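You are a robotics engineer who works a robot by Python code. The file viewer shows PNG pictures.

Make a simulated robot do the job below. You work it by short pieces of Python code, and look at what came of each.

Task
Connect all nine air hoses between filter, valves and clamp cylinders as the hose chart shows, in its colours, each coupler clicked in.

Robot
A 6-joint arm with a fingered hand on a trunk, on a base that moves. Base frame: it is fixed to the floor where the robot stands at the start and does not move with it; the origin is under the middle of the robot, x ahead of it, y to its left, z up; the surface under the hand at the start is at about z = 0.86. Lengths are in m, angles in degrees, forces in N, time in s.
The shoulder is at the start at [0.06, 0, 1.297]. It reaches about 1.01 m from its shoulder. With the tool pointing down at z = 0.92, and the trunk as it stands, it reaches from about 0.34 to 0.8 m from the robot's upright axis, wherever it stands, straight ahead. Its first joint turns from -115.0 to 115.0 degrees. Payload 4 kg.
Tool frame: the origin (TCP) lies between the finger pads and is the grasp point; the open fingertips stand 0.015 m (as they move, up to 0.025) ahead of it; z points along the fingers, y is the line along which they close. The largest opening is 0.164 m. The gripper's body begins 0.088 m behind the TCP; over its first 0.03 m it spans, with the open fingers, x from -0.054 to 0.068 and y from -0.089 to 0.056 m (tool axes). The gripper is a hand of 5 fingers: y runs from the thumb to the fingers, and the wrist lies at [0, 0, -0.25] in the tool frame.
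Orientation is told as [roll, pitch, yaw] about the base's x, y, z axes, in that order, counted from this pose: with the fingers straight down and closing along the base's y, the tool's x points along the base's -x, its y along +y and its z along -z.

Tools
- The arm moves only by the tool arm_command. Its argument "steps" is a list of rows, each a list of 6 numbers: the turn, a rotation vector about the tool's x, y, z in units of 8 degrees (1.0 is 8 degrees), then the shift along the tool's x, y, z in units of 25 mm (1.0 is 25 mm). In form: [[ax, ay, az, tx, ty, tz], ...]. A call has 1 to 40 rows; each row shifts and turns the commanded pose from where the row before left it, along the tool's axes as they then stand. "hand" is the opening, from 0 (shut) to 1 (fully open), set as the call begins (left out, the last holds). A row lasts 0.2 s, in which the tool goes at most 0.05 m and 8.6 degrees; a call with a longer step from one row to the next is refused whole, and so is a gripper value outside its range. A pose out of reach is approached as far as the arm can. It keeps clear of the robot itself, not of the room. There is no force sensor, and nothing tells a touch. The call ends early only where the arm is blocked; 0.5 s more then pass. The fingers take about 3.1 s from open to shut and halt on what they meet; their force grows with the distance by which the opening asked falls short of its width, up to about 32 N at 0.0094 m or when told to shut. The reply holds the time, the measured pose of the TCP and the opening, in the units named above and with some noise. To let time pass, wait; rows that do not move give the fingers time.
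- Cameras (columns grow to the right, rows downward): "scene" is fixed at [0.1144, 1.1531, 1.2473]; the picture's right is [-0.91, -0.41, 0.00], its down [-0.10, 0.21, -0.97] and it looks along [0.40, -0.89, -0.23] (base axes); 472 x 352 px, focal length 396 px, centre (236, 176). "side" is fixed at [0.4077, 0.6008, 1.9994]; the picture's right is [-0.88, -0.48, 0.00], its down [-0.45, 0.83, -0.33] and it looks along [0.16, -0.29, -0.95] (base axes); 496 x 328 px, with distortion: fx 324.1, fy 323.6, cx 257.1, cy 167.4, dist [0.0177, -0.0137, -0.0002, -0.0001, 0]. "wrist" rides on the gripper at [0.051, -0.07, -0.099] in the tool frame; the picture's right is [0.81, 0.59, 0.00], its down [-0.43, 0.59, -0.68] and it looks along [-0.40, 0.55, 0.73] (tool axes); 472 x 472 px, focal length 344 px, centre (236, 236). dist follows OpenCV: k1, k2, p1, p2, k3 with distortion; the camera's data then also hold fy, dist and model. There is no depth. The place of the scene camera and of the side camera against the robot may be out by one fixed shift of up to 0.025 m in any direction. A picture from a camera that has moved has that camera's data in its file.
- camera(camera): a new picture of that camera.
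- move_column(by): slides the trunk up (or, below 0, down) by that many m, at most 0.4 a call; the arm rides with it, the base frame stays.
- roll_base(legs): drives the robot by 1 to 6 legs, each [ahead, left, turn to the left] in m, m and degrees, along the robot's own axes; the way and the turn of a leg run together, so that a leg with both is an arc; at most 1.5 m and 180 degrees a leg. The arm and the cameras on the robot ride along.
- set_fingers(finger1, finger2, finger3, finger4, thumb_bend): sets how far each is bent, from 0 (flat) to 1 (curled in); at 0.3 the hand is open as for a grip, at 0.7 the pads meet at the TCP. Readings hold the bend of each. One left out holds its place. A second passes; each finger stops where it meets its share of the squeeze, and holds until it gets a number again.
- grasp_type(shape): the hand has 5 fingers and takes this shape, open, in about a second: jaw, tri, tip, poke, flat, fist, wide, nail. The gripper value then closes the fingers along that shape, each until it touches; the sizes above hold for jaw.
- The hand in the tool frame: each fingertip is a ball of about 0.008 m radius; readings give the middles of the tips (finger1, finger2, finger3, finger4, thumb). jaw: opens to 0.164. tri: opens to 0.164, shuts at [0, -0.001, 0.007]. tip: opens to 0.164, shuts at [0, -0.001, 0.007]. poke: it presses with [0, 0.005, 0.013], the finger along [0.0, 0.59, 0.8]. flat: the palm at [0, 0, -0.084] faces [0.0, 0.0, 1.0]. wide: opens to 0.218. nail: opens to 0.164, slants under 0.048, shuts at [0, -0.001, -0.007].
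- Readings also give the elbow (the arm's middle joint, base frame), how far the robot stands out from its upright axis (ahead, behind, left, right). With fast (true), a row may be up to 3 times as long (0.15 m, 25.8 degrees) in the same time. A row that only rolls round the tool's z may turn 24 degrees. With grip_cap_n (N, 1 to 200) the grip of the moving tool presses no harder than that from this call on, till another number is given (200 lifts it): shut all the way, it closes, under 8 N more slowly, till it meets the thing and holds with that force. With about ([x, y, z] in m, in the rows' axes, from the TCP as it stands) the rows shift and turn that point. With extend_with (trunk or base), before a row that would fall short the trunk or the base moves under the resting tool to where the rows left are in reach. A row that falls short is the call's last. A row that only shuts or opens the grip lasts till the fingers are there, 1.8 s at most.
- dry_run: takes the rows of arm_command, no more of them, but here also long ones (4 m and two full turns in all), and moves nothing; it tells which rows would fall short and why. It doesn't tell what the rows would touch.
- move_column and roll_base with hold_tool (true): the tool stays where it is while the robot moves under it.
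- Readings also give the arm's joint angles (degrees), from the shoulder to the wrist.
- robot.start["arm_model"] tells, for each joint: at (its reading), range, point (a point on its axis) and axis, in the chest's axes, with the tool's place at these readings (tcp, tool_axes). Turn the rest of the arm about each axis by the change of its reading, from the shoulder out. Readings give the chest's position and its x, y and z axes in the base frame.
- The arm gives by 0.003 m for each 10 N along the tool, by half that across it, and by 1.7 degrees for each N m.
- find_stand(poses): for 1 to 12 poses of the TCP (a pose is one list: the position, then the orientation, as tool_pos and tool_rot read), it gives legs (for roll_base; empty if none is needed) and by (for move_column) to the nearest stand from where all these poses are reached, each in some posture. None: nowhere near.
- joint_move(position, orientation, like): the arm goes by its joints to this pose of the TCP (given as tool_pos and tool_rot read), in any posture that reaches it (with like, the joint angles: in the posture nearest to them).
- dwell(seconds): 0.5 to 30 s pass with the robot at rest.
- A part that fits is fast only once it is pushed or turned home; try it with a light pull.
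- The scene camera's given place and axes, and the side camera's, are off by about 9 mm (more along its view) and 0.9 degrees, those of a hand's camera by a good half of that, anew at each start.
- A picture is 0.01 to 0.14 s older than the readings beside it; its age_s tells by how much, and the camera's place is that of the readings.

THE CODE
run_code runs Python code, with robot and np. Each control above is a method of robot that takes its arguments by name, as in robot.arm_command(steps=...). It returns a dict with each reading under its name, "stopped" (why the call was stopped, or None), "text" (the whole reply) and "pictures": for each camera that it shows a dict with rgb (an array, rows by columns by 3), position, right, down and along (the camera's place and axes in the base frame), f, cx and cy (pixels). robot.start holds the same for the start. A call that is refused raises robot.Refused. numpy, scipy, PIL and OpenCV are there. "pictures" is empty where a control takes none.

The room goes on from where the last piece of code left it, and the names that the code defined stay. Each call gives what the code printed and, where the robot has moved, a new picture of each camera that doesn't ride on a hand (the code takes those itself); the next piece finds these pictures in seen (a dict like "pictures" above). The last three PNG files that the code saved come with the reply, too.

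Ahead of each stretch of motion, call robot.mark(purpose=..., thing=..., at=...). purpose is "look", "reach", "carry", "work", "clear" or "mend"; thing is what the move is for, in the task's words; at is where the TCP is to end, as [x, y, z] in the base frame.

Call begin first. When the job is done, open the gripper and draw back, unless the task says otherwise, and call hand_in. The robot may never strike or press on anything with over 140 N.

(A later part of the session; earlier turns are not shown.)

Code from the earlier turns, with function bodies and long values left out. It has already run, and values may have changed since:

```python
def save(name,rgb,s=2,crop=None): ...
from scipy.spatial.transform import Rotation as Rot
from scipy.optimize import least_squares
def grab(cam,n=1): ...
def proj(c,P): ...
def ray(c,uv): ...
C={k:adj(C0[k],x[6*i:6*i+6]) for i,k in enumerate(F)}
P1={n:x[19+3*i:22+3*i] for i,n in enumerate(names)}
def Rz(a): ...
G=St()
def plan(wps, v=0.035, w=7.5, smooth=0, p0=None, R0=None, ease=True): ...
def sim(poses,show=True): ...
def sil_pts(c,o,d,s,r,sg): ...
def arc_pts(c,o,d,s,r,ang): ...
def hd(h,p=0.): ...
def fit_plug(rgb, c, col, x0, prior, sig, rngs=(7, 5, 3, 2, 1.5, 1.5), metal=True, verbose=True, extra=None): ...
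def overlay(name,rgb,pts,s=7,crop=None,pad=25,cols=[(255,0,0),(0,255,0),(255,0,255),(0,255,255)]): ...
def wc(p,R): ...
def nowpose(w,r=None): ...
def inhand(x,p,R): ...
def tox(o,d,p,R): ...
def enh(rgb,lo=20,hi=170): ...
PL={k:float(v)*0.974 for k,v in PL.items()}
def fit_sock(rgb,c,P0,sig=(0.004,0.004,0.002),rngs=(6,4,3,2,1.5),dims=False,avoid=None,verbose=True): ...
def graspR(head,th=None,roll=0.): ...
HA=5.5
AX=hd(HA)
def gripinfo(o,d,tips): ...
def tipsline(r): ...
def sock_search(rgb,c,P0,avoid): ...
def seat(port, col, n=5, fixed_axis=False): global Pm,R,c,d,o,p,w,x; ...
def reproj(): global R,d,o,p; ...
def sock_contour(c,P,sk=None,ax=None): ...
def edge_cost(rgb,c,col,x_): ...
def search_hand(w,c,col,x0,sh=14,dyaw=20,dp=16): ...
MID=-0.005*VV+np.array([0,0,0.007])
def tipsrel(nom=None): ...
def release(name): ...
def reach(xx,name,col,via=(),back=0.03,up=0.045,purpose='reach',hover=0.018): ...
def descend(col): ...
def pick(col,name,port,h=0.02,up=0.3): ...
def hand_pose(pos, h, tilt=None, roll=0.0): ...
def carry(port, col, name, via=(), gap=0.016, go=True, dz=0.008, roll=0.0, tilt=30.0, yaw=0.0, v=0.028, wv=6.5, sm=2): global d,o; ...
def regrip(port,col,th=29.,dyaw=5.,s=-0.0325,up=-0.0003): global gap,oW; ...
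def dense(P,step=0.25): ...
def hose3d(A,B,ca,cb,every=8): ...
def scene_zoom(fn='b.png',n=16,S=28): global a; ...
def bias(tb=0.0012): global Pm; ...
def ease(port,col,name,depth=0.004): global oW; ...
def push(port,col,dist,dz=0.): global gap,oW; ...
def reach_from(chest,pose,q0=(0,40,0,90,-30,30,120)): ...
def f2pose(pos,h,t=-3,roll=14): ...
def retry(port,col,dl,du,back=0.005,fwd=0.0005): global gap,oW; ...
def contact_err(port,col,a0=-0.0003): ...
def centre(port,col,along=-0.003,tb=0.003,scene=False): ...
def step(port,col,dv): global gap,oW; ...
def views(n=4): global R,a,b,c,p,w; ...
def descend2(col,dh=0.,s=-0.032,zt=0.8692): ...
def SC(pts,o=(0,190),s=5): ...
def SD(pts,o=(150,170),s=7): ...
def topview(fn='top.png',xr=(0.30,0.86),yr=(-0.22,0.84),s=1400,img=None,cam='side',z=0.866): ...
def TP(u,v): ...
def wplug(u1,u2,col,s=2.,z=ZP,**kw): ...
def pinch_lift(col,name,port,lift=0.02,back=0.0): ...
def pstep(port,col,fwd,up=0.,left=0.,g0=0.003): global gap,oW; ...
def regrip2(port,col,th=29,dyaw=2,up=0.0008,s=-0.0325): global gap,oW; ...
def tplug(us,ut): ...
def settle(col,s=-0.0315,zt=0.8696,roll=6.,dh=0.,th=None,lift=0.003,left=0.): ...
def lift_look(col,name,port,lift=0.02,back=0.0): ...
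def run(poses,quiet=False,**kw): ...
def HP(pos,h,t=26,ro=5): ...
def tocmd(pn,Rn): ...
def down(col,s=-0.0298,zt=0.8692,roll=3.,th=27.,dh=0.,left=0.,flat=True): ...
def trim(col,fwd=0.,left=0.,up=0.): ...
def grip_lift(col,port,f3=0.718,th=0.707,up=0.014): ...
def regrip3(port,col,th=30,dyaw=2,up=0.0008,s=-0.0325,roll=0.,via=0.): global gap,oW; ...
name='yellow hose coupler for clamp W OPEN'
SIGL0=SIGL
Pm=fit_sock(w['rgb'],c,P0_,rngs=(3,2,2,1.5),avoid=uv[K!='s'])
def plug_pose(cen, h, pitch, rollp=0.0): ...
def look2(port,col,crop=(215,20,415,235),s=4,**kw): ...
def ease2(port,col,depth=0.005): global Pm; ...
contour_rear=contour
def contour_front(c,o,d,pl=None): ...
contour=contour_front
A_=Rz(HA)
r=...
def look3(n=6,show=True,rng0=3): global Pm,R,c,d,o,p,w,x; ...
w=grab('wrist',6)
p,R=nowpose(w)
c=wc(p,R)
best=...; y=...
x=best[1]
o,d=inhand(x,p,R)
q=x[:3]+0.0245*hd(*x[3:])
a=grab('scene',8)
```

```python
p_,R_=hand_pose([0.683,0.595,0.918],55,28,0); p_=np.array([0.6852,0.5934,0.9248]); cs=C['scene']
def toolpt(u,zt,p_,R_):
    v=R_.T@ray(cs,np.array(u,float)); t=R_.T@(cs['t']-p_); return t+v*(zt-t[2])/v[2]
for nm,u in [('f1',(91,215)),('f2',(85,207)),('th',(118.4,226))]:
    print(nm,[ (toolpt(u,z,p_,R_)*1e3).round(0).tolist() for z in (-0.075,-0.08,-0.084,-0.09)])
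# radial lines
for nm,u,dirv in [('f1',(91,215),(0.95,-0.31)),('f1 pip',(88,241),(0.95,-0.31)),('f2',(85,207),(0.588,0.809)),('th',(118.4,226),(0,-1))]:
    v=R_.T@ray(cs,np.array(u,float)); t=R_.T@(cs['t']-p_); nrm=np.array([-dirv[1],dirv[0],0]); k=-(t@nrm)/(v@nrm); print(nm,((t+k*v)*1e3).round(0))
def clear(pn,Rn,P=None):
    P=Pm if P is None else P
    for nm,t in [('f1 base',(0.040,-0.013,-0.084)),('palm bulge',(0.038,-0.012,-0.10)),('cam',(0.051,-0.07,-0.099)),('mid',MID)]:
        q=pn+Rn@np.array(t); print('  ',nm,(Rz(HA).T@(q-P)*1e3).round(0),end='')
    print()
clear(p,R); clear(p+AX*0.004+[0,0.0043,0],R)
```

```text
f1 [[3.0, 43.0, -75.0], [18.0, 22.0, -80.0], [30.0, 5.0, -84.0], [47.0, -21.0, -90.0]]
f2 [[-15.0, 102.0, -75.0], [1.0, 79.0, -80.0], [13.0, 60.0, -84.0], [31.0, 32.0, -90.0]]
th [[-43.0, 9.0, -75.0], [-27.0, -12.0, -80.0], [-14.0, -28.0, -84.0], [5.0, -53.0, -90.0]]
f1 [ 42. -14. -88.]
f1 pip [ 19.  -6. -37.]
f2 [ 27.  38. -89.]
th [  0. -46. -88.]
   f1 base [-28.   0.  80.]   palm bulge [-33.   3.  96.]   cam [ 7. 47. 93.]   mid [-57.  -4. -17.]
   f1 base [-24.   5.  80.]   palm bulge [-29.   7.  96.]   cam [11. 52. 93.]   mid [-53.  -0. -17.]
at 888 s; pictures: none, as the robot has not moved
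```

```python
q=x[:3]+0.0245*hd(*x[3:]); Rn=Rz(-3)@R; pn=Pm-AX*0.0042+[0,0,0.0003]-Rz(-3)@(q-p); pn,Rn=tocmd(pn,Rn)
r=run(plan([(pn,Rn)],v=0.003,smooth=0.3)); tipsline(r)
def look3(n=6):
    global w,p,R,c,x,o,d,Pm
    w=grab('wrist',n); p,R=nowpose(w); c=wc(p,R); x0=tox(o,d,p,R)
    x1=search_hand(w,c,'y',x0,sh=10,dyaw=8,dp=8); best=None
    for xb in (x0,x1):
      for dh,dp in ((0,0),(-4,0),(3,6),(-3,-6),(4,0)):
        xs=xb.copy(); xs[3]+=dh; xs[4]+=dp
        y=fit_plug(w['rgb'],c,'y',xs,xs,np.array([.01,.01,.01,15,15]),rngs=(4,3,2,2,2,1.5,1.5),verbose=False); cst=edge_cost(w['rgb'],c,'y',y)
        if best is None or cst<best[0]: best=(cst,y)
    x=fit_plug(w['rgb'],c,'y',best[1],best[1],np.array([.01,.01,.01,15,15]),rngs=(2,1.5)); o,d=inhand(x,p,R)
    uv,_,K=contour(c,x[:3],hd(*x[3:]))
    P0_=sock_search(w['rgb'],c,P1['WO'],uv[K!='s']); Pm=fit_sock(w['rgb'],c,P0_,rngs=(3,2,2,1.5),avoid=uv[K!='s'])
    q=x[:3]+0.0245*hd(*x[3:]); print('tip err',(Rz(HA).T@(q-Pm)*1e3).round(1),'yaw %.1f pitch %.1f'%(x[3]-HA,x[4]),'inhand',(o*1e3).round(1)); gripinfo(o,d,G.last['fingertips'])
    overlay('a.png',enh(w['rgb'],5,160),[uv,sock_contour(c,Pm)[0]],s=5,crop=(195,20,395,245))
look3()
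```

```text
t 889.7 stopped None pos [0.7037, 0.6173, 0.8921] err mm [ 2.9  0.  -0.2] deg [0.3 0.1 0.1] q [-27.2, 62.6, 0.0, 51.0, -13.6, 62.9, 149.6]
t 889.7 bend [1.0, 0.61, 0.69, 0.84, 0.71] f2 [14.9 20.8  6.3] f3 [4.3 7.4 8.4] th [ 0.  -1.7  0.1] f3-th 13.0
fit [0.7323 0.6266 0.9076] [11.2  7.4] {'s': (22, 0.48), 'f': (17, 0.31), 'h': (0, None), 'c': (14, -0.33), 'n': (20, -0.02), 'e': (22, -0.41), 't': (9, 0.2)} sd [0.08 0.09 0.17 0.18 0.37]
sock [0.7591 0.6299 0.9112] d [0.3 0.8 1.3] {'o': (12, 0.09), 'r': (2, -0.21), 'd': (7, -0.34)} sd [0.02 0.09 0.18]
tip err [-2.7  1.7 -0.5] yaw 5.7 pitch 7.4 inhand [ 24.4 -19.3 -11.8]
f2 s -31.7 left -26.3 up -18.1 (31.9); f3 s -32.1 left -9.3 up -20.2 (22.2); th s -30.1 left 0.6 up -11.9 (11.9); 
a.png crop (195, 20, 395, 245) s 5
at 890 s; pictures: scene, side, a.png
```

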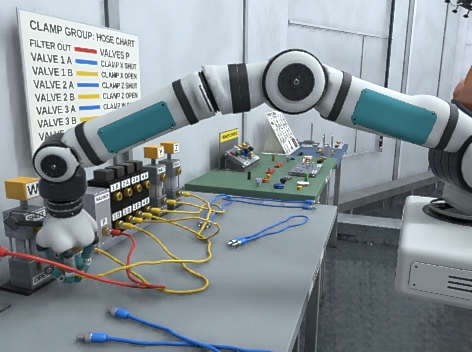

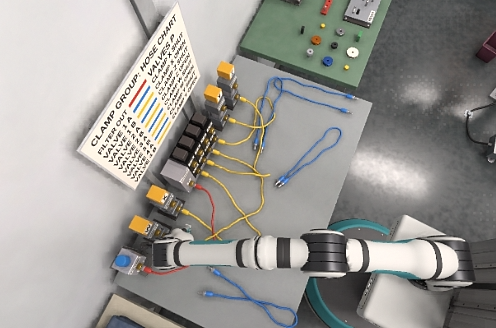

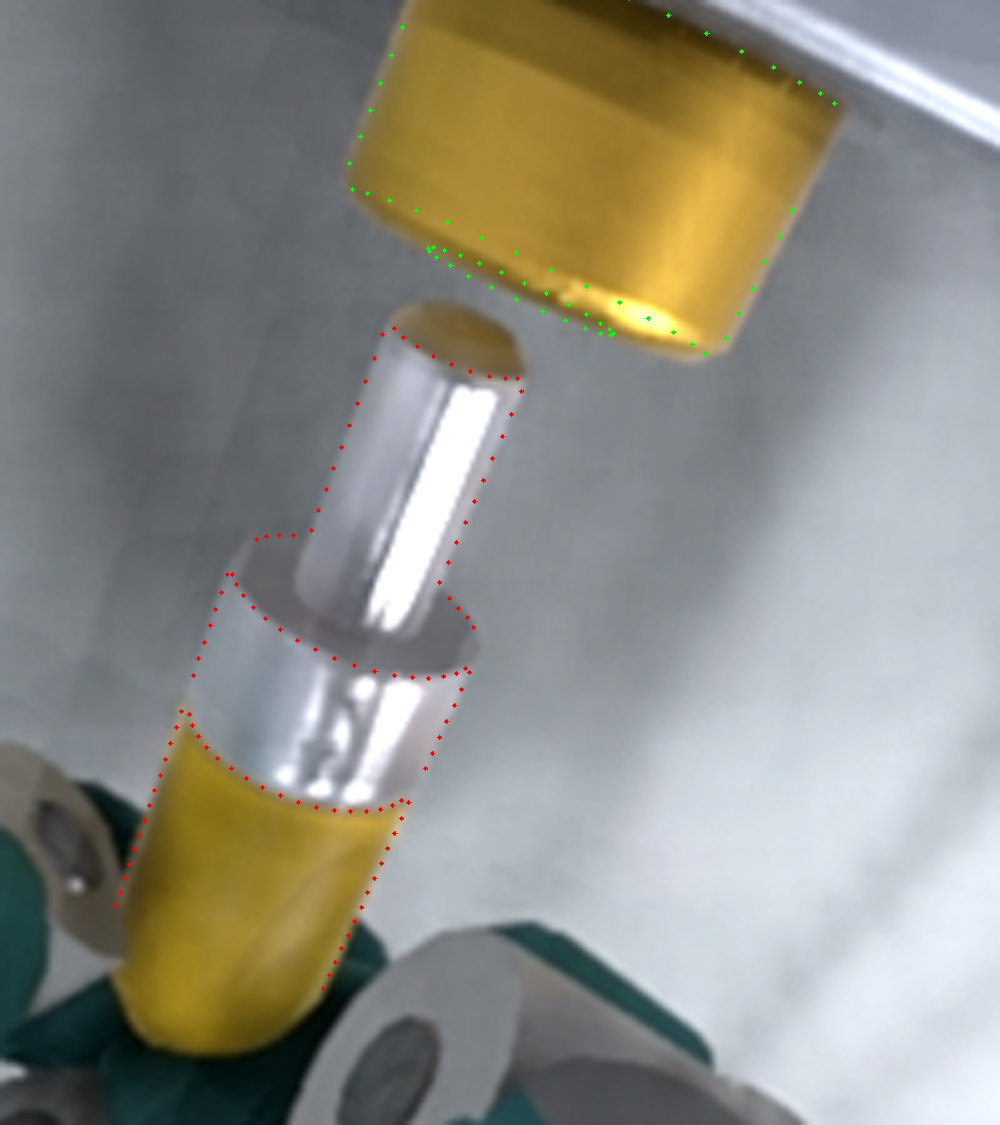

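```python
robot.mark(purpose='work',thing=name,at=[float(v) for v in G.p+AX*0.018])
r=run(plan([(G.p+A_@np.array([0.0005,-0.0021,-0.0003]),G.R),(G.p+A_@np.array([0.0068,-0.0019,0.0]),G.R)],v=0.002,smooth=0.3)); tipsline(r)
look3()
```

```text
t 891.2 stopped None pos [0.7112, 0.6155, 0.892] err mm [ 3.4 -0.5 -0.3] deg [0.3 0.  0.2] q [-26.9, 63.9, 0.0, 48.6, -13.5, 63.8, 149.0]
t 891.2 bend [1.0, 0.61, 0.69, 0.84, 0.71] f2 [14.9 20.8  6.3] f3 [4.3 7.4 8.4] th [ 0.2 -3.1  1. ] f3-th 13.5
fit [0.7384 0.625  0.9076] [9.9 6.6] {'s': (19, 0.32), 'f': (17, -0.05), 'h': (0, None), 'c': (14, -0.25), 'n': (18, -0.07), 'e': (15, 0.02), 't': (3, 0.75)} sd [0.12 0.14 0.26 0.25 0.48]
sock [0.7594 0.6291 0.9108] d [-0.1  0.2  0.9] {'o': (12, -0.01), 'r': (1, -1.16), 'd': (0, None)} sd [0.02 0.09 0.2 ]
tip err [ 3.  -0.2 -0.4] yaw 4.4 pitch 6.6 inhand [ 24.  -19.1 -11.8]
f2 s -30.3 left -27.5 up -18.0 (32.9); f3 s -31.0 left -10.5 up -20.6 (23.1); th s -28.4 left 0.6 up -13.4 (13.4); 
a.png crop (195, 20, 395, 245) s 5
at 891 s; pictures: scene, side, a.png
```

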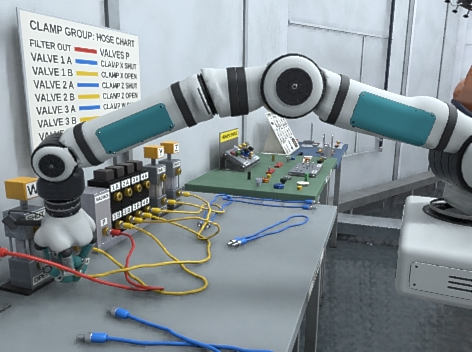

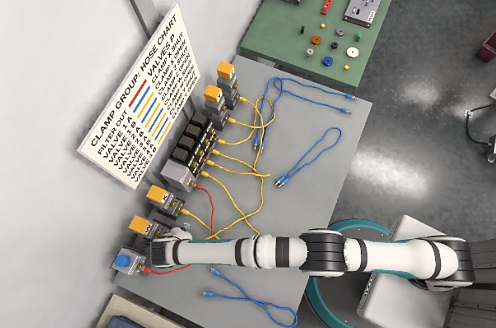

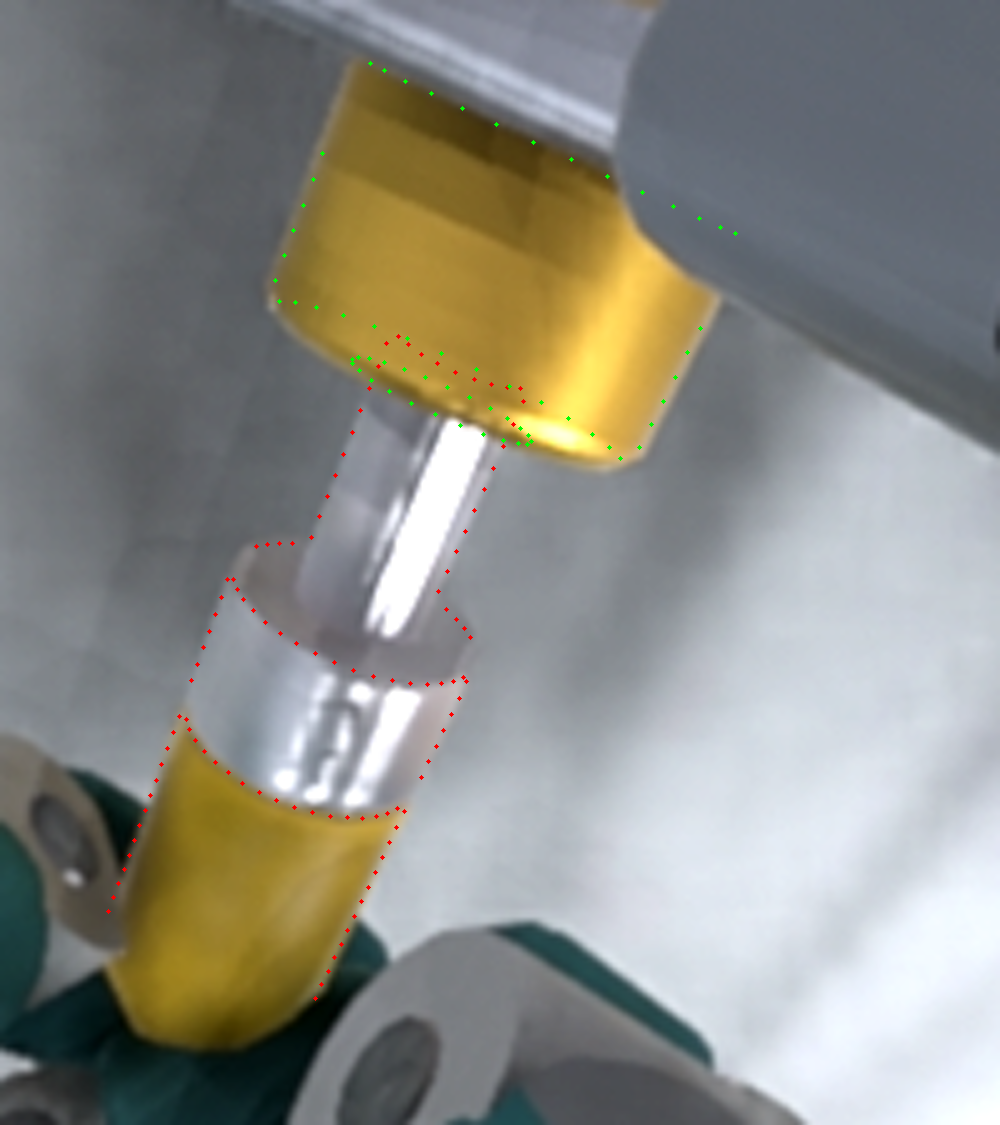

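```python
r=run(plan([(G.p+A_@np.array([0.003,0.0018,0.0028]),G.R),(G.p+A_@np.array([0.0075,0.0028,0.0045]),G.R)],v=0.002,smooth=0.3)); tipsline(r)
PmW=Pm.copy()
def look4():
    global w,p,R,c,x,o,d
    w=grab('wrist',6); p,R=nowpose(w); c=wc(p,R); best=None
    for s in (-0.022,-0.019,-0.016,-0.013):
      for dh,dp in ((0,0),(3,4),(5,7)):
        dd=hd(HA+dh,dp); xs=np.r_[PmW+s*dd,HA+dh,dp]
        y=fit_plug(w['rgb'],c,'y',xs,xs,np.array([.005,.002,.002,5,5]),rngs=(4,3,2,2,1.5),verbose=False); cst=edge_cost(w['rgb'],c,'y',y)
        if best is None or cst<best[0]: best=(cst,y)
    x=best[1]; o,d=inhand(x,p,R); print('gap %.1f'%(((PmW-x[:3])@AX-PL['s_col'])*1e3),'yaw %.1f pitch %.1f'%(x[3]-HA,x[4]),'inhand',(o*1e3).round(1)); gripinfo(o,d,G.last['fingertips'])
    overlay('a.png',enh(w['rgb'],5,160),[contour(c,x[:3],hd(*x[3:]))[0],sock_contour(c,PmW)[0][:12]],s=5,crop=(195,20,395,245))
look4(); clear(p,R)
```

```text
t 892.8 stopped None pos [0.7156, 0.6206, 0.8951] err mm [ 0.6  1.1 -1.7] deg [0.2 0.2 0.2] q [-26.9, 65.7, 0.0, 44.8, -13.2, 65.9, 148.5]
t 892.8 bend [1.0, 0.61, 0.69, 0.84, 0.73] f2 [14.9 20.8  6.3] f3 [5.3 8.7 9. ] th [ 0.2 -1.  -0.1] f3-th 14.2
gap 9.4 yaw 0.6 pitch -0.4 inhand [ 22.8 -14.8  -7.9]
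f2 s -23.8 left -28.3 up -13.0 (31.1); f3 s -24.7 left -13.7 up -18.6 (23.1); th s -25.1 left -1.3 up -11.6 (11.6); 
a.png crop (195, 20, 395, 245) s 5
   f1 base [-16.   1.  74.]   palm bulge [-21.   4.  89.]   cam [21. 46. 87.]   mid [-45.  -2. -23.]
at 893 s; pictures: scene, side, a.png
```

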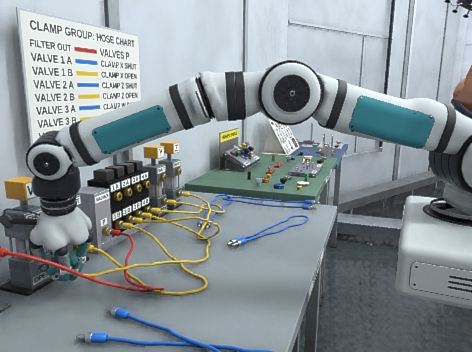

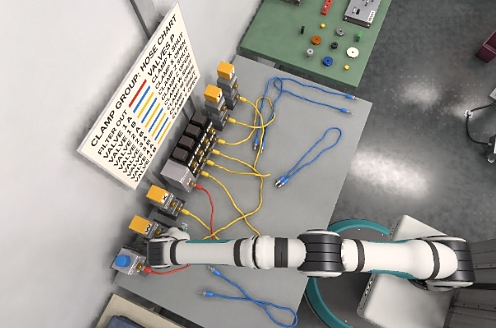

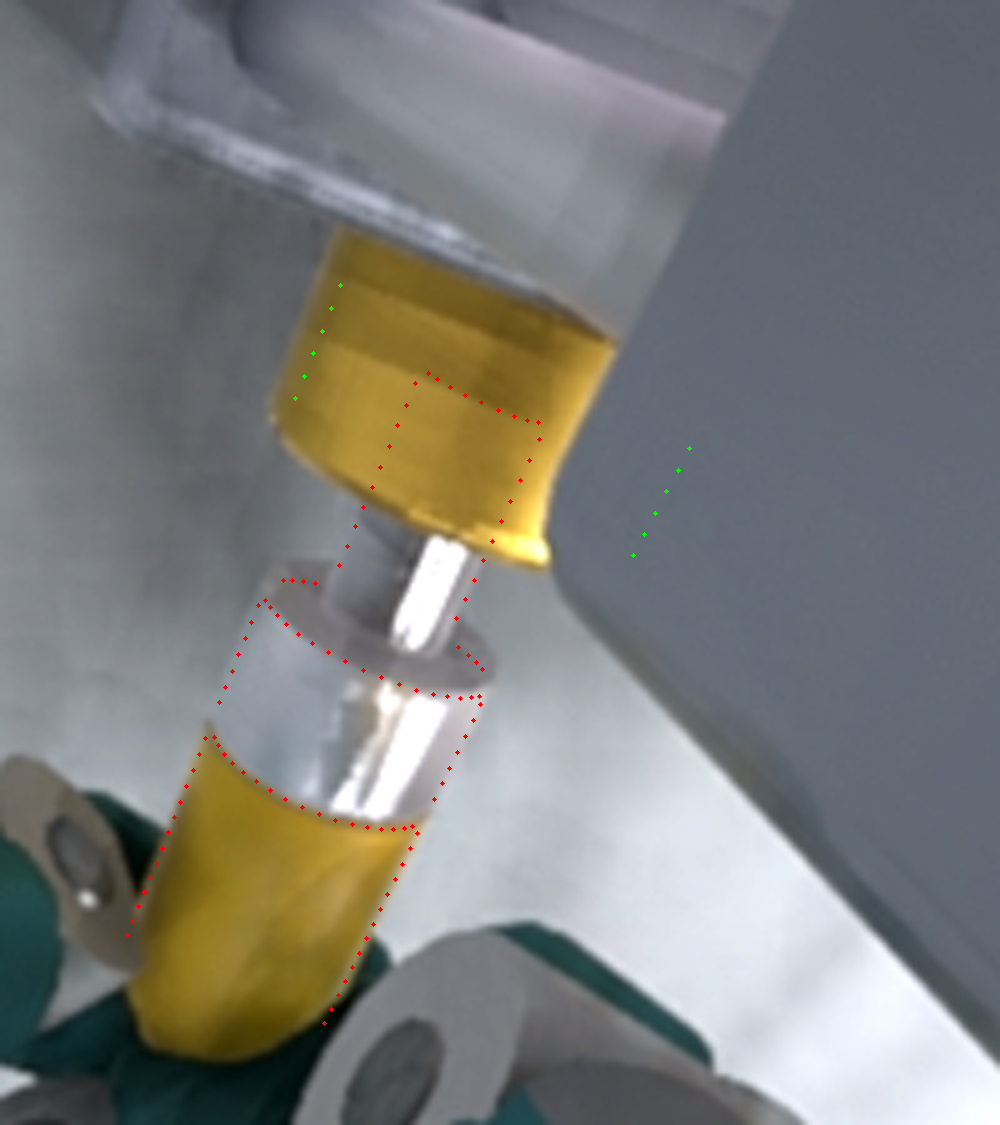

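```python
r=run(plan([(G.p+A_@np.array([0.0022,0,0.0]),G.R)],v=0.002,smooth=0.3)); tipsline(r); look4(); clear(p,R)
```

```text
t 893.7 stopped None pos [0.7182, 0.6202, 0.8962] err mm [ 1.   0.5 -0.6] deg [0.2 0.2 0.2] q [-26.9, 66.4, 0.0, 43.5, -13.2, 66.5, 148.3]
t 893.7 bend [1.0, 0.61, 0.69, 0.85, 0.71] f2 [14.9 20.8  6.3] f3 [5.3 8.7 9. ] th [ 0.6 -2.3  0.5] f3-th 14.7
gap 7.1 yaw 1.5 pitch 0.5 inhand [ 22.9 -15.4  -9. ]
f2 s -24.7 left -28.2 up -14.2 (31.6); f3 s -25.5 left -13.5 up -19.5 (23.7); th s -24.3 left -0.5 up -12.8 (12.8); 
a.png crop (195, 20, 395, 245) s 5
   f1 base [-14.   1.  74.]   palm bulge [-18.   3.  90.]   cam [24. 45. 88.]   mid [-43.  -3. -23.]
at 894 s; pictures: scene, side, a.png
```

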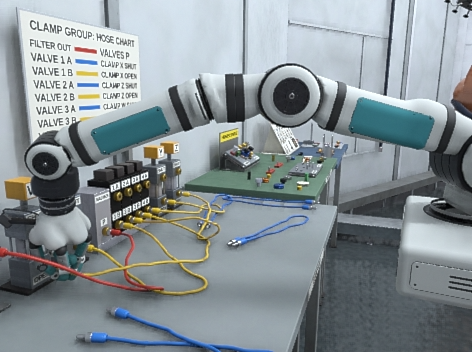

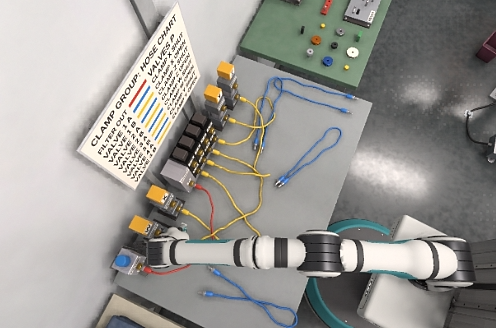

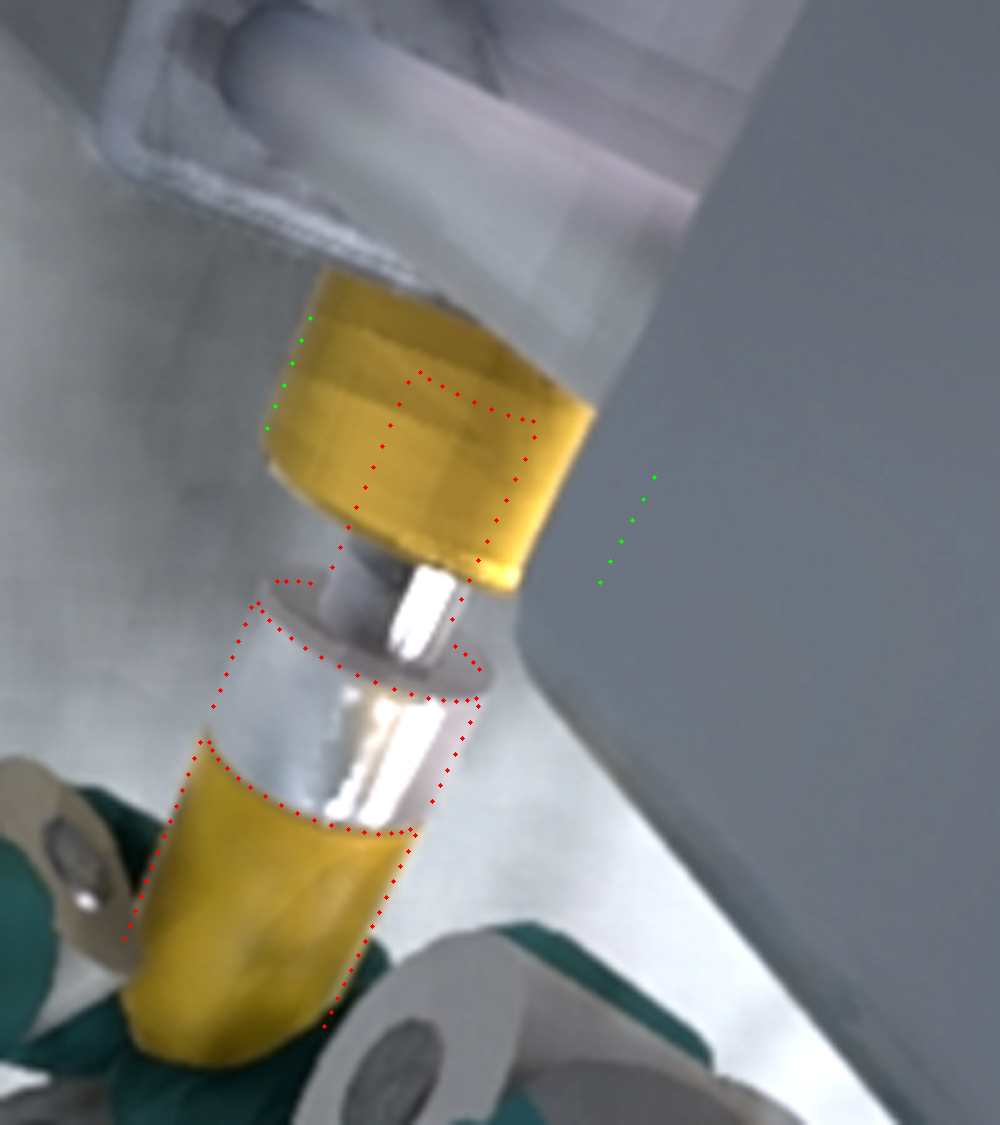

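```python
def htr(Rm):
    f=lambda y:Rot.from_matrix(graspR(*y).T@Rm).as_rotvec()
    return least_squares(f,[0,28,0]).x
print(htr(R))
piv=x[:3]-0.029*AX
R1_=Rz(48)@R; p1_=piv+Rz(48)@(p-piv); print(htr(R1_))
def pts_rel(pn,Rn):
    T=np.array(G.last['fingertips'])
    for nm,t in [('f1 base',(0.042,-0.014,-0.088)),('f2 base',(0.027,0.038,-0.089)),('f2 pip',(0.036,0.05,-0.04)),('f2 tip',T[1]),('f3 tip',T[2]),('f4 tip',T[3]),('th tip',T[4]),('f1 tip',T[0]),('mid',MID)]:
        print('  ',nm,(Rz(HA).T@(pn+Rn@np.array(t)-x[:3])*1e3).round(0),end='')
    print()
pts_rel(p,R); pts_rel(p1_,R1_); pts_rel(*hand_pose(x[:3]-0.0325*AX,7.5,30,0))
```

```text
[-44.42702664  12.79175406   0.06052431]
[ 3.57297338 12.7917541   0.06052422]
   f1 base [ 4.  2. 81.]   f2 base [-37. -34.  83.]   f2 pip [-28. -57.  37.]   f2 tip [-24. -29. -14.]   f3 tip [-25. -14. -20.]   f4 tip [-20. -11.   8.]   th tip [-24.  -1. -13.]   f1 tip [-54.   9.  31.]   mid [-27.  -2. -20.]
   f1 base [-9. 26. 81.]   f2 base [ -9. -28.  83.]   f2 pip [ 13. -37.  37.]   f2 tip [ -4. -16. -14.]   f3 tip [-16.  -7. -20.]   f4 tip [-15.  -1.   8.]   th tip [-25.   3. -13.]   f1 tip [-52. -13.  31.]   mid [-26.   1. -20.]
   f1 base [-47.  26. 102.]   f2 base [-44. -28. 103.]   f2 pip [ -9. -36.  67.]   f2 tip [-12. -15.  12.]   f3 tip [-22.  -6.   4.]   f4 tip [-30.  -1.  30.]   th tip [-33.   2.   7.]   f1 tip [-71. -15.  41.]   mid [-32.   0.   0.]
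at 894 s; pictures: none, as the robot has not moved
```

```python
r=robot.set_fingers(finger3=0.66,thumb_bend=0.64); G.last=r; tipsline(r); look4(); pts_rel(p,R); save('b.png',w['rgb'],2)
```

```text
t 895.0 bend [1.0, 0.61, 0.62, 0.85, 0.64] f2 [14.9 20.8  6.3] f3 [-7.1 13.  13.7] th [  0.7 -18.1   4.7] f3-th 33.3
gap 5.9 yaw 0.1 pitch 6.8 inhand [ 19.  -17.1  -7.7]
f2 s -22.9 left -30.6 up -13.5 (33.5); f3 s -37.3 left -12.8 up -22.1 (25.5); th s -14.7 left 10.0 up -13.2 (16.6); 
a.png crop (195, 20, 395, 245) s 5
   f1 base [ 5. -1. 83.]   f2 base [-35. -37.  84.]   f2 pip [-27. -60.  39.]   f2 tip [-22. -32. -12.]   f3 tip [-35. -16. -25.]   f4 tip [-16. -13.  11.]   th tip [-13.   8. -16.]   f1 tip [-52.   6.  33.]   mid [-25.  -5. -18.]
at 895 s; pictures: scene, side, a.png, b.png
```

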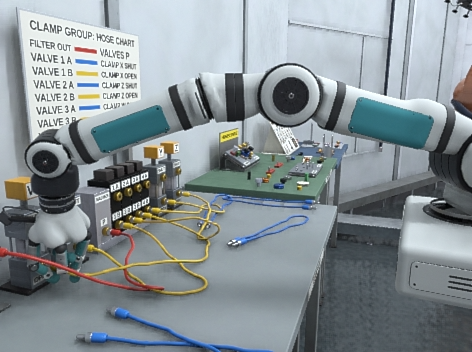

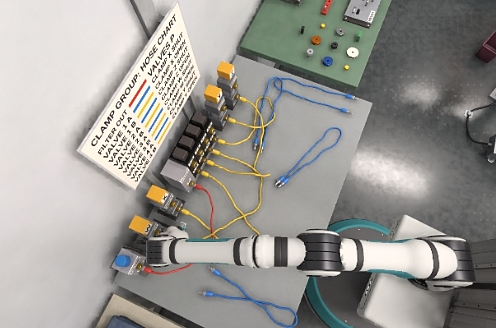

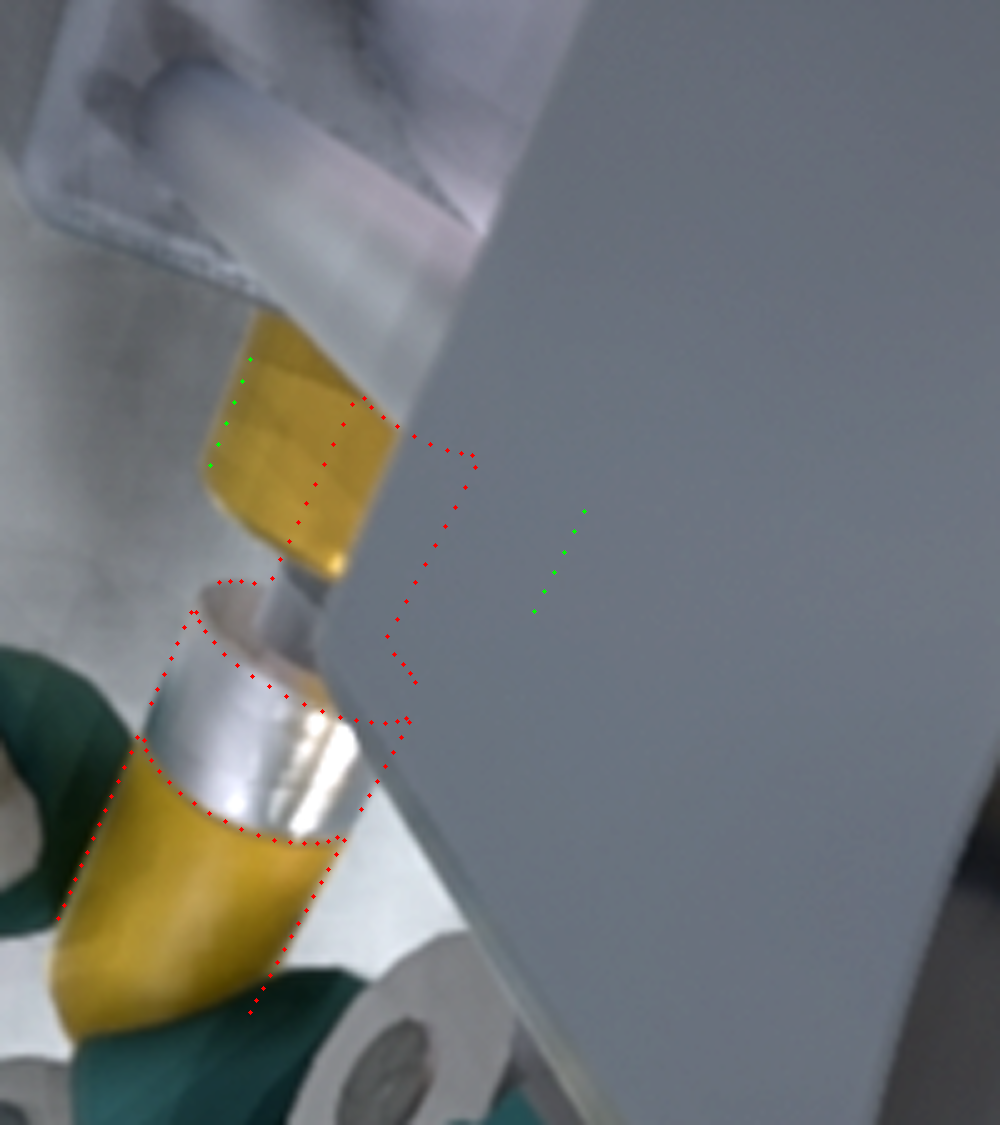

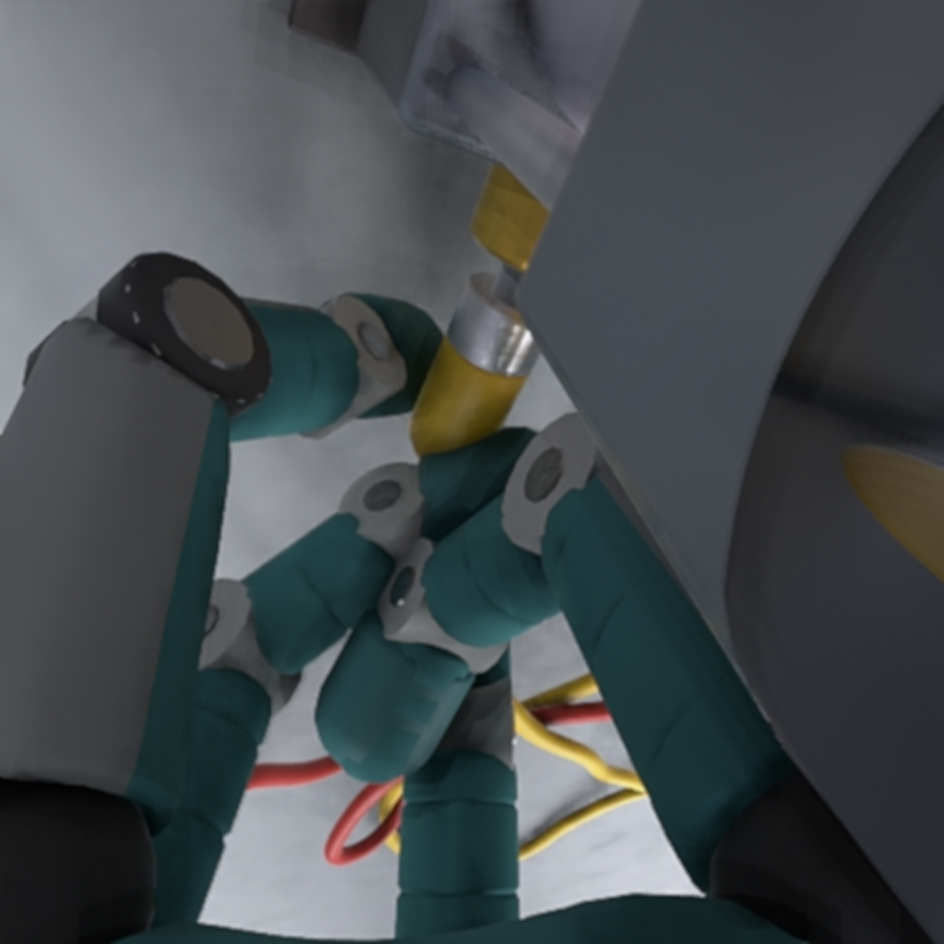

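```python
cen=PmW-AX*0.0152; M0=p+R@MID; print((Rz(HA).T@(M0-cen)*1e3).round(1))
def rel(s,l,u): return cen+Rz(HA)@np.array([s,l,u])*1e-3
wps=[tocmd(*hand_pose(rel(-27,-2.5,-14),-24,15,0))+(0.003,),tocmd(*hand_pose(rel(-31,-1,-7),0,22,0))+(0.003,),tocmd(*hand_pose(rel(-34,-1,4),9,30,0))+(0.004,)]
ps=plan(wps,v=0.004,w=5,smooth=0.6); Q,e=sim(ps)
T=np.array(G.last['fingertips']); off_=p-G.p
for pp,RR in ps:
    print([ (Rz(HA).T@(pp+off_+RR@t-cen)*1e3).round(0).tolist() for t in T[1:]])
```

```text
[-24.3  -4.4 -20.4]
rows 13 min [-27.  46.   0.  45. -21.  25. 106.] max [-26.  65.   0.  82. -14.  65. 146.] end [-26.  46.   0.  82. -21.  25. 106.] err 0.0 maxstep 4.6
[[-20.0, -31.0, -13.0], [-34.0, -16.0, -26.0], [-16.0, -11.0, 10.0], [-14.0, 9.0, -18.0]]
[[-19.0, -30.0, -12.0], [-34.0, -16.0, -24.0], [-16.0, -10.0, 11.0], [-16.0, 11.0, -16.0]]
[[-17.0, -29.0, -10.0], [-33.0, -16.0, -23.0], [-16.0, -8.0, 13.0], [-18.0, 12.0, -15.0]]
[[-16.0, -28.0, -8.0], [-33.0, -16.0, -21.0], [-17.0, -7.0, 14.0], [-19.0, 13.0, -13.0]]
[[-14.0, -26.0, -6.0], [-32.0, -16.0, -20.0], [-18.0, -6.0, 16.0], [-21.0, 14.0, -12.0]]
[[-13.0, -25.0, -5.0], [-32.0, -17.0, -18.0], [-19.0, -4.0, 17.0], [-24.0, 15.0, -10.0]]
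[[-13.0, -23.0, -3.0], [-31.0, -17.0, -17.0], [-20.0, -3.0, 19.0], [-26.0, 15.0, -9.0]]
[[-12.0, -22.0, -1.0], [-31.0, -16.0, -15.0], [-22.0, -2.0, 21.0], [-28.0, 16.0, -8.0]]
[[-11.0, -20.0, 1.0], [-30.0, -16.0, -14.0], [-23.0, -1.0, 22.0], [-30.0, 16.0, -6.0]]
[[-11.0, -18.0, 4.0], [-30.0, -16.0, -12.0], [-25.0, 0.0, 25.0], [-33.0, 16.0, -4.0]]
[[-12.0, -17.0, 9.0], [-30.0, -16.0, -8.0], [-27.0, 0.0, 28.0], [-35.0, 16.0, -1.0]]
[[-12.0, -16.0, 13.0], [-30.0, -16.0, -4.0], [-30.0, 1.0, 32.0], [-36.0, 16.0, 3.0]]
[[-13.0, -15.0, 16.0], [-30.0, -16.0, -2.0], [-31.0, 1.0, 35.0], [-38.0, 16.0, 5.0]]
at 895 s; pictures: none, as the robot has not moved
```

```python
robot.mark(purpose='work',thing=name,at=[float(v) for v in ps[-1][0]])
r=run(ps); tipsline(r)
contour=contour_rear; SIGL=SIGL0
P1['WO']=P1['WO']+np.array([0,0.0025,0]); P1['WS']=P1['WS']+np.array([0,0.0025,0])
oW=(cen,AX); reproj(); gap,im=seat('WO','y'); save('b.png',w['rgb'],2)
```

```text
t 898.4 stopped None pos [0.7091, 0.6242, 0.9213] err mm [3.6 1.1 0. ] deg [ 0.2  0.2 -0. ] q [-26.2, 45.9, 0.0, 81.5, -20.1, 25.5, 105.6]
t 898.4 bend [1.0, 0.61, 0.49, 0.84, 0.64] f2 [14.9 20.8  6.3] f3 [-25.4  34.3  18.3] th [ -0.6 -19.9   6.3] f3-th 60.8
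SEAT WO collar gap 7.9 mm yaw 4.3 pitch 1.5 sock in tool [36.8 16.9 36.6] plug in tool [22.7 12.3 28.3] n 64
f2 s -14.7 left -10.3 up 17.2 (20.0); f3 s -39.6 left -35.2 up -9.4 (36.4); th s -38.3 left 24.0 up 4.4 (24.4);
at 898 s; pictures: scene, side, a.png, b.png
```

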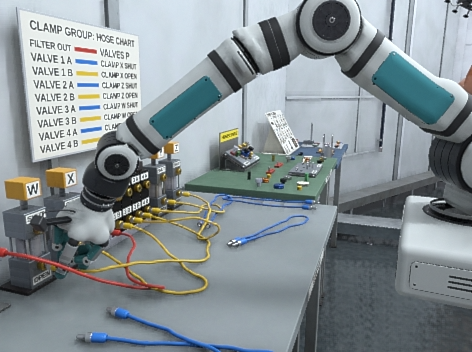

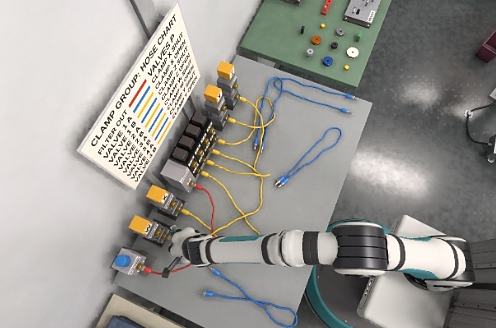

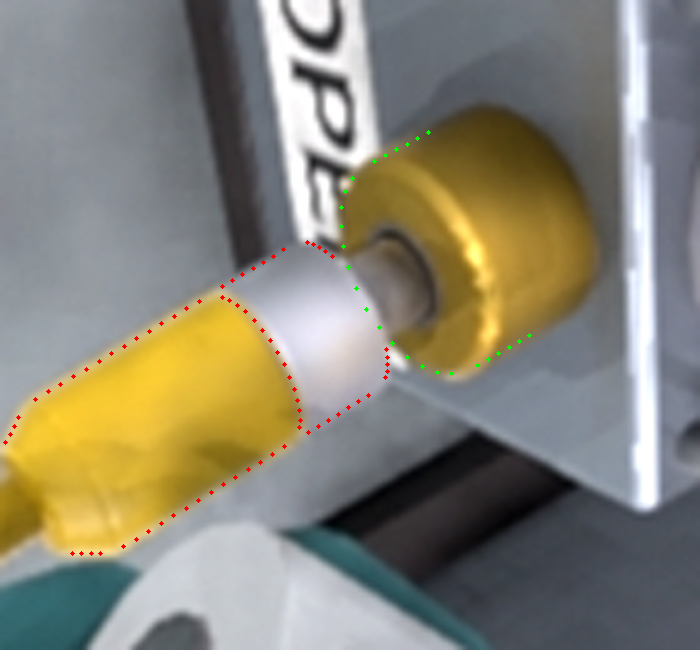

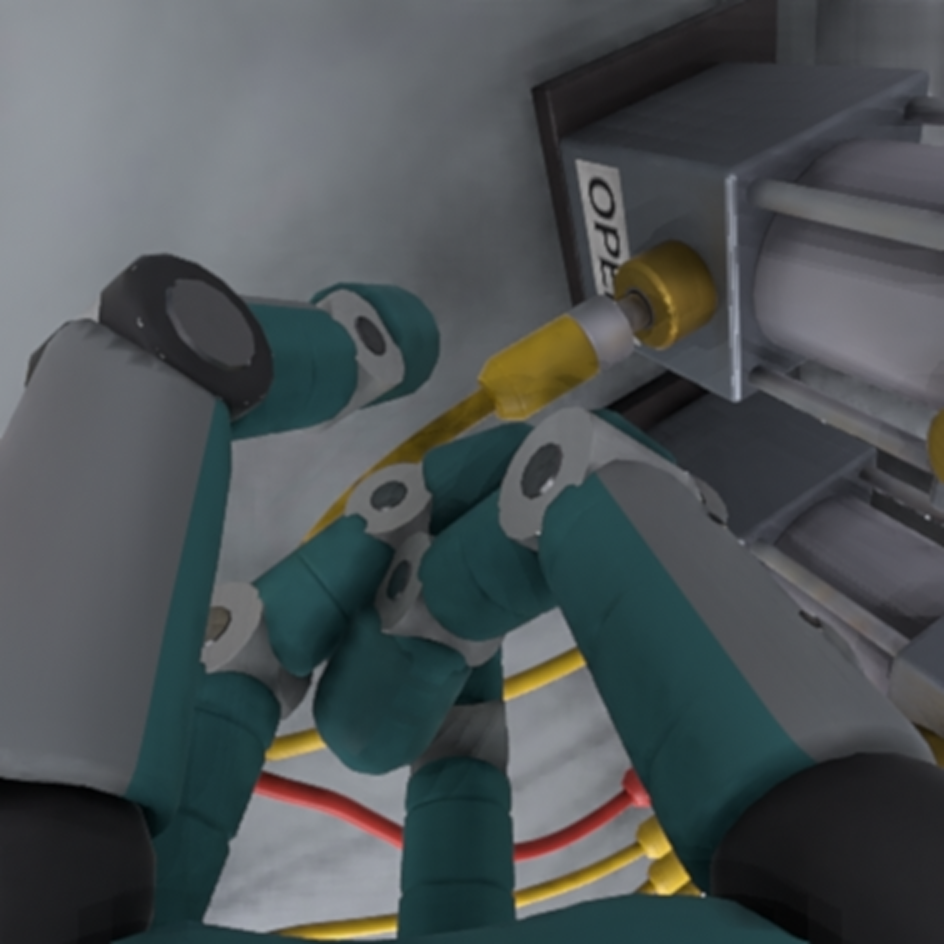

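```python
r=robot.set_fingers(finger3=0.652,thumb_bend=0.668); G.last=r; tipsline(r)
r=robot.dwell(seconds=0.5); G.last=r; tipsline(r)
regrip3('WO','y',dyaw=5,up=0.0007)
```

```text
t 899.2 bend [1.0, 0.61, 0.47, 0.84, 0.66] f2 [14.9 20.8  6.3] f3 [-27.6  38.3  18.2] th [  0.7 -15.8   7.2] f3-th 62.0
t 899.7 bend [1.0, 0.61, 0.47, 0.84, 0.66] f2 [14.9 20.8  6.3] f3 [-27.9  39.   18.3] th [  0.7 -15.8   7.2] f3-th 62.8
move [ 3.  -3.9 -4.3]
t 900.6 stopped None pos [0.7118, 0.6195, 0.9177] err mm [2.9 0.1 0.7] deg [ 0.6 -0.2 -0.3] q [-25.5, 46.0, 0.0, 82.2, -19.1, 23.6, 103.3]
t 900.6 bend [1.0, 0.61, 0.46, 0.84, 0.66] f2 [14.9 20.8  6.3] f3 [-29.3  40.2  17.7] th [  0.7 -15.8   7.2] f3-th 64.4
SEAT WO collar gap 8.0 mm yaw 4.4 pitch 1.2 sock in tool [37.4 13.1 32.3] plug in tool [23.5  8.2 23.7] n 65
f2 s -12.1 left -14.7 up 13.2 (19.8); f3 s -37.9 left -47.0 up -14.3 (49.1); th s -33.5 left 15.5 up 0.3 (15.6);
at 901 s; pictures: scene, side, a.png, b.png
```

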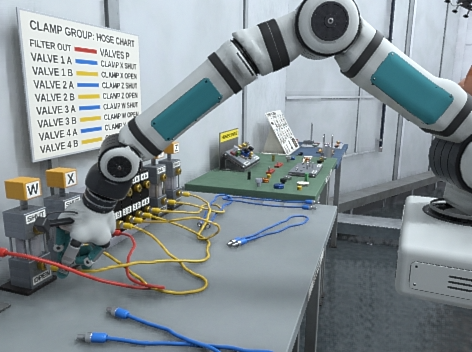

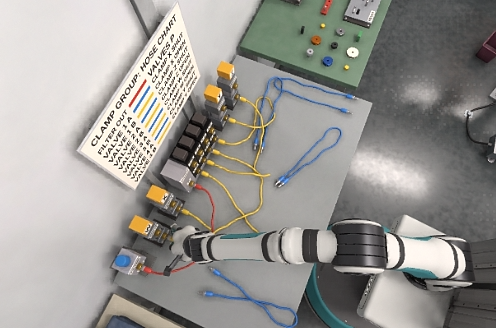

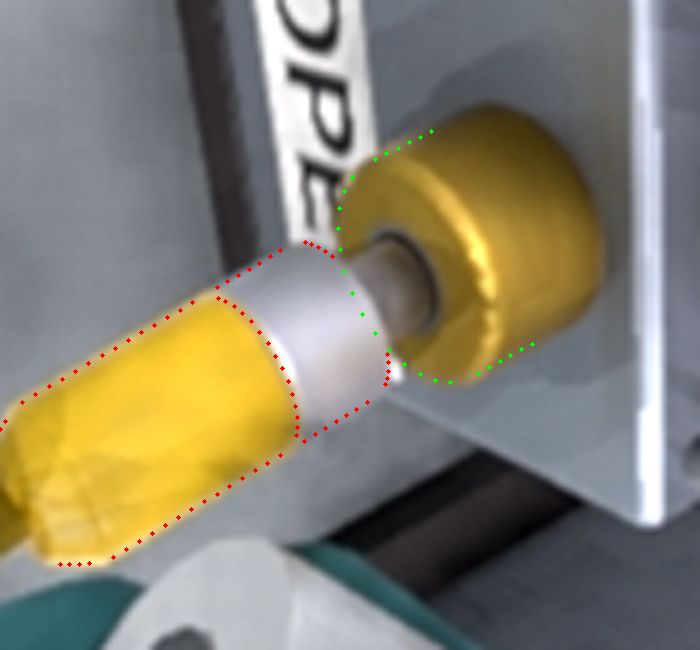

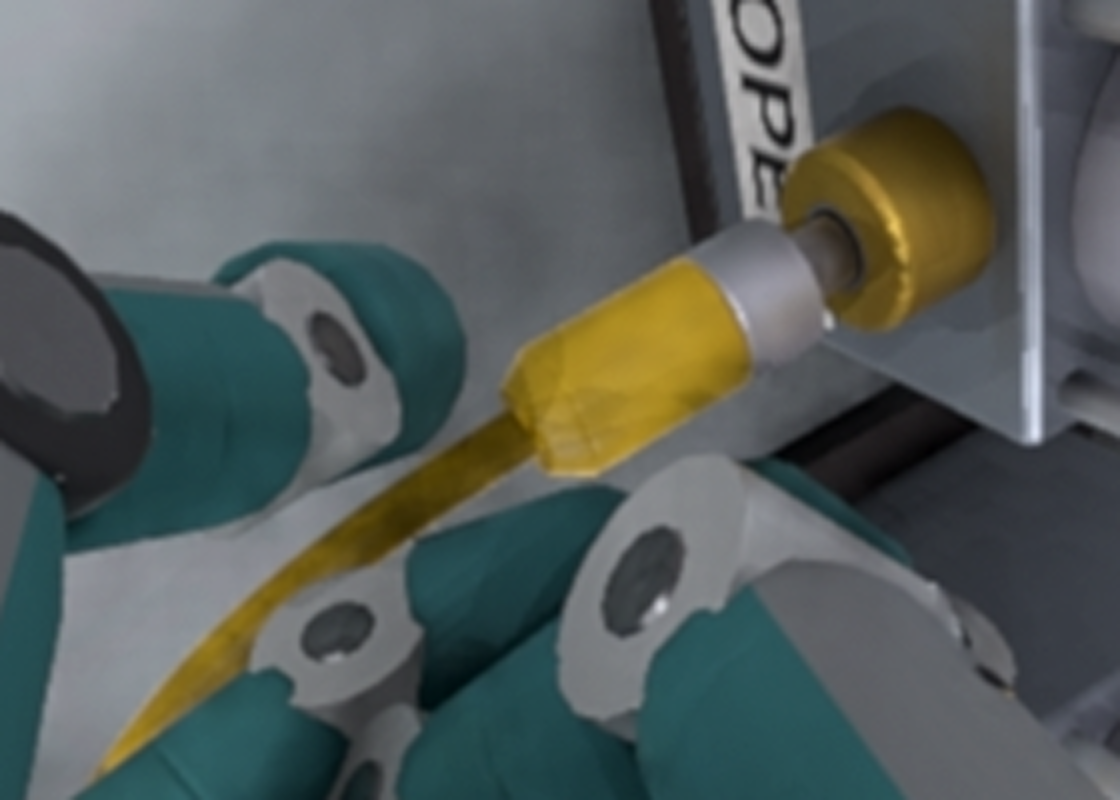

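```python
w=grab('wrist',3); save('a.png',enh(w['rgb'],5,200),2); a=grab('scene',8); save('b.png',a['rgb'],9,(20,200,180,310)); b=grab('side',6); save('c.png',b['rgb'],9,(140,190,260,290))
T=np.array(G.last['fingertips']); print((T@R.T+p).round(3))
```

```text
[[0.675 0.602 0.949]
 [0.735 0.609 0.922]
 [0.716 0.573 0.894]
 [0.715 0.62  0.937]
 [0.709 0.635 0.909]]
at 901 s; pictures: a.png, b.png, c.png
```

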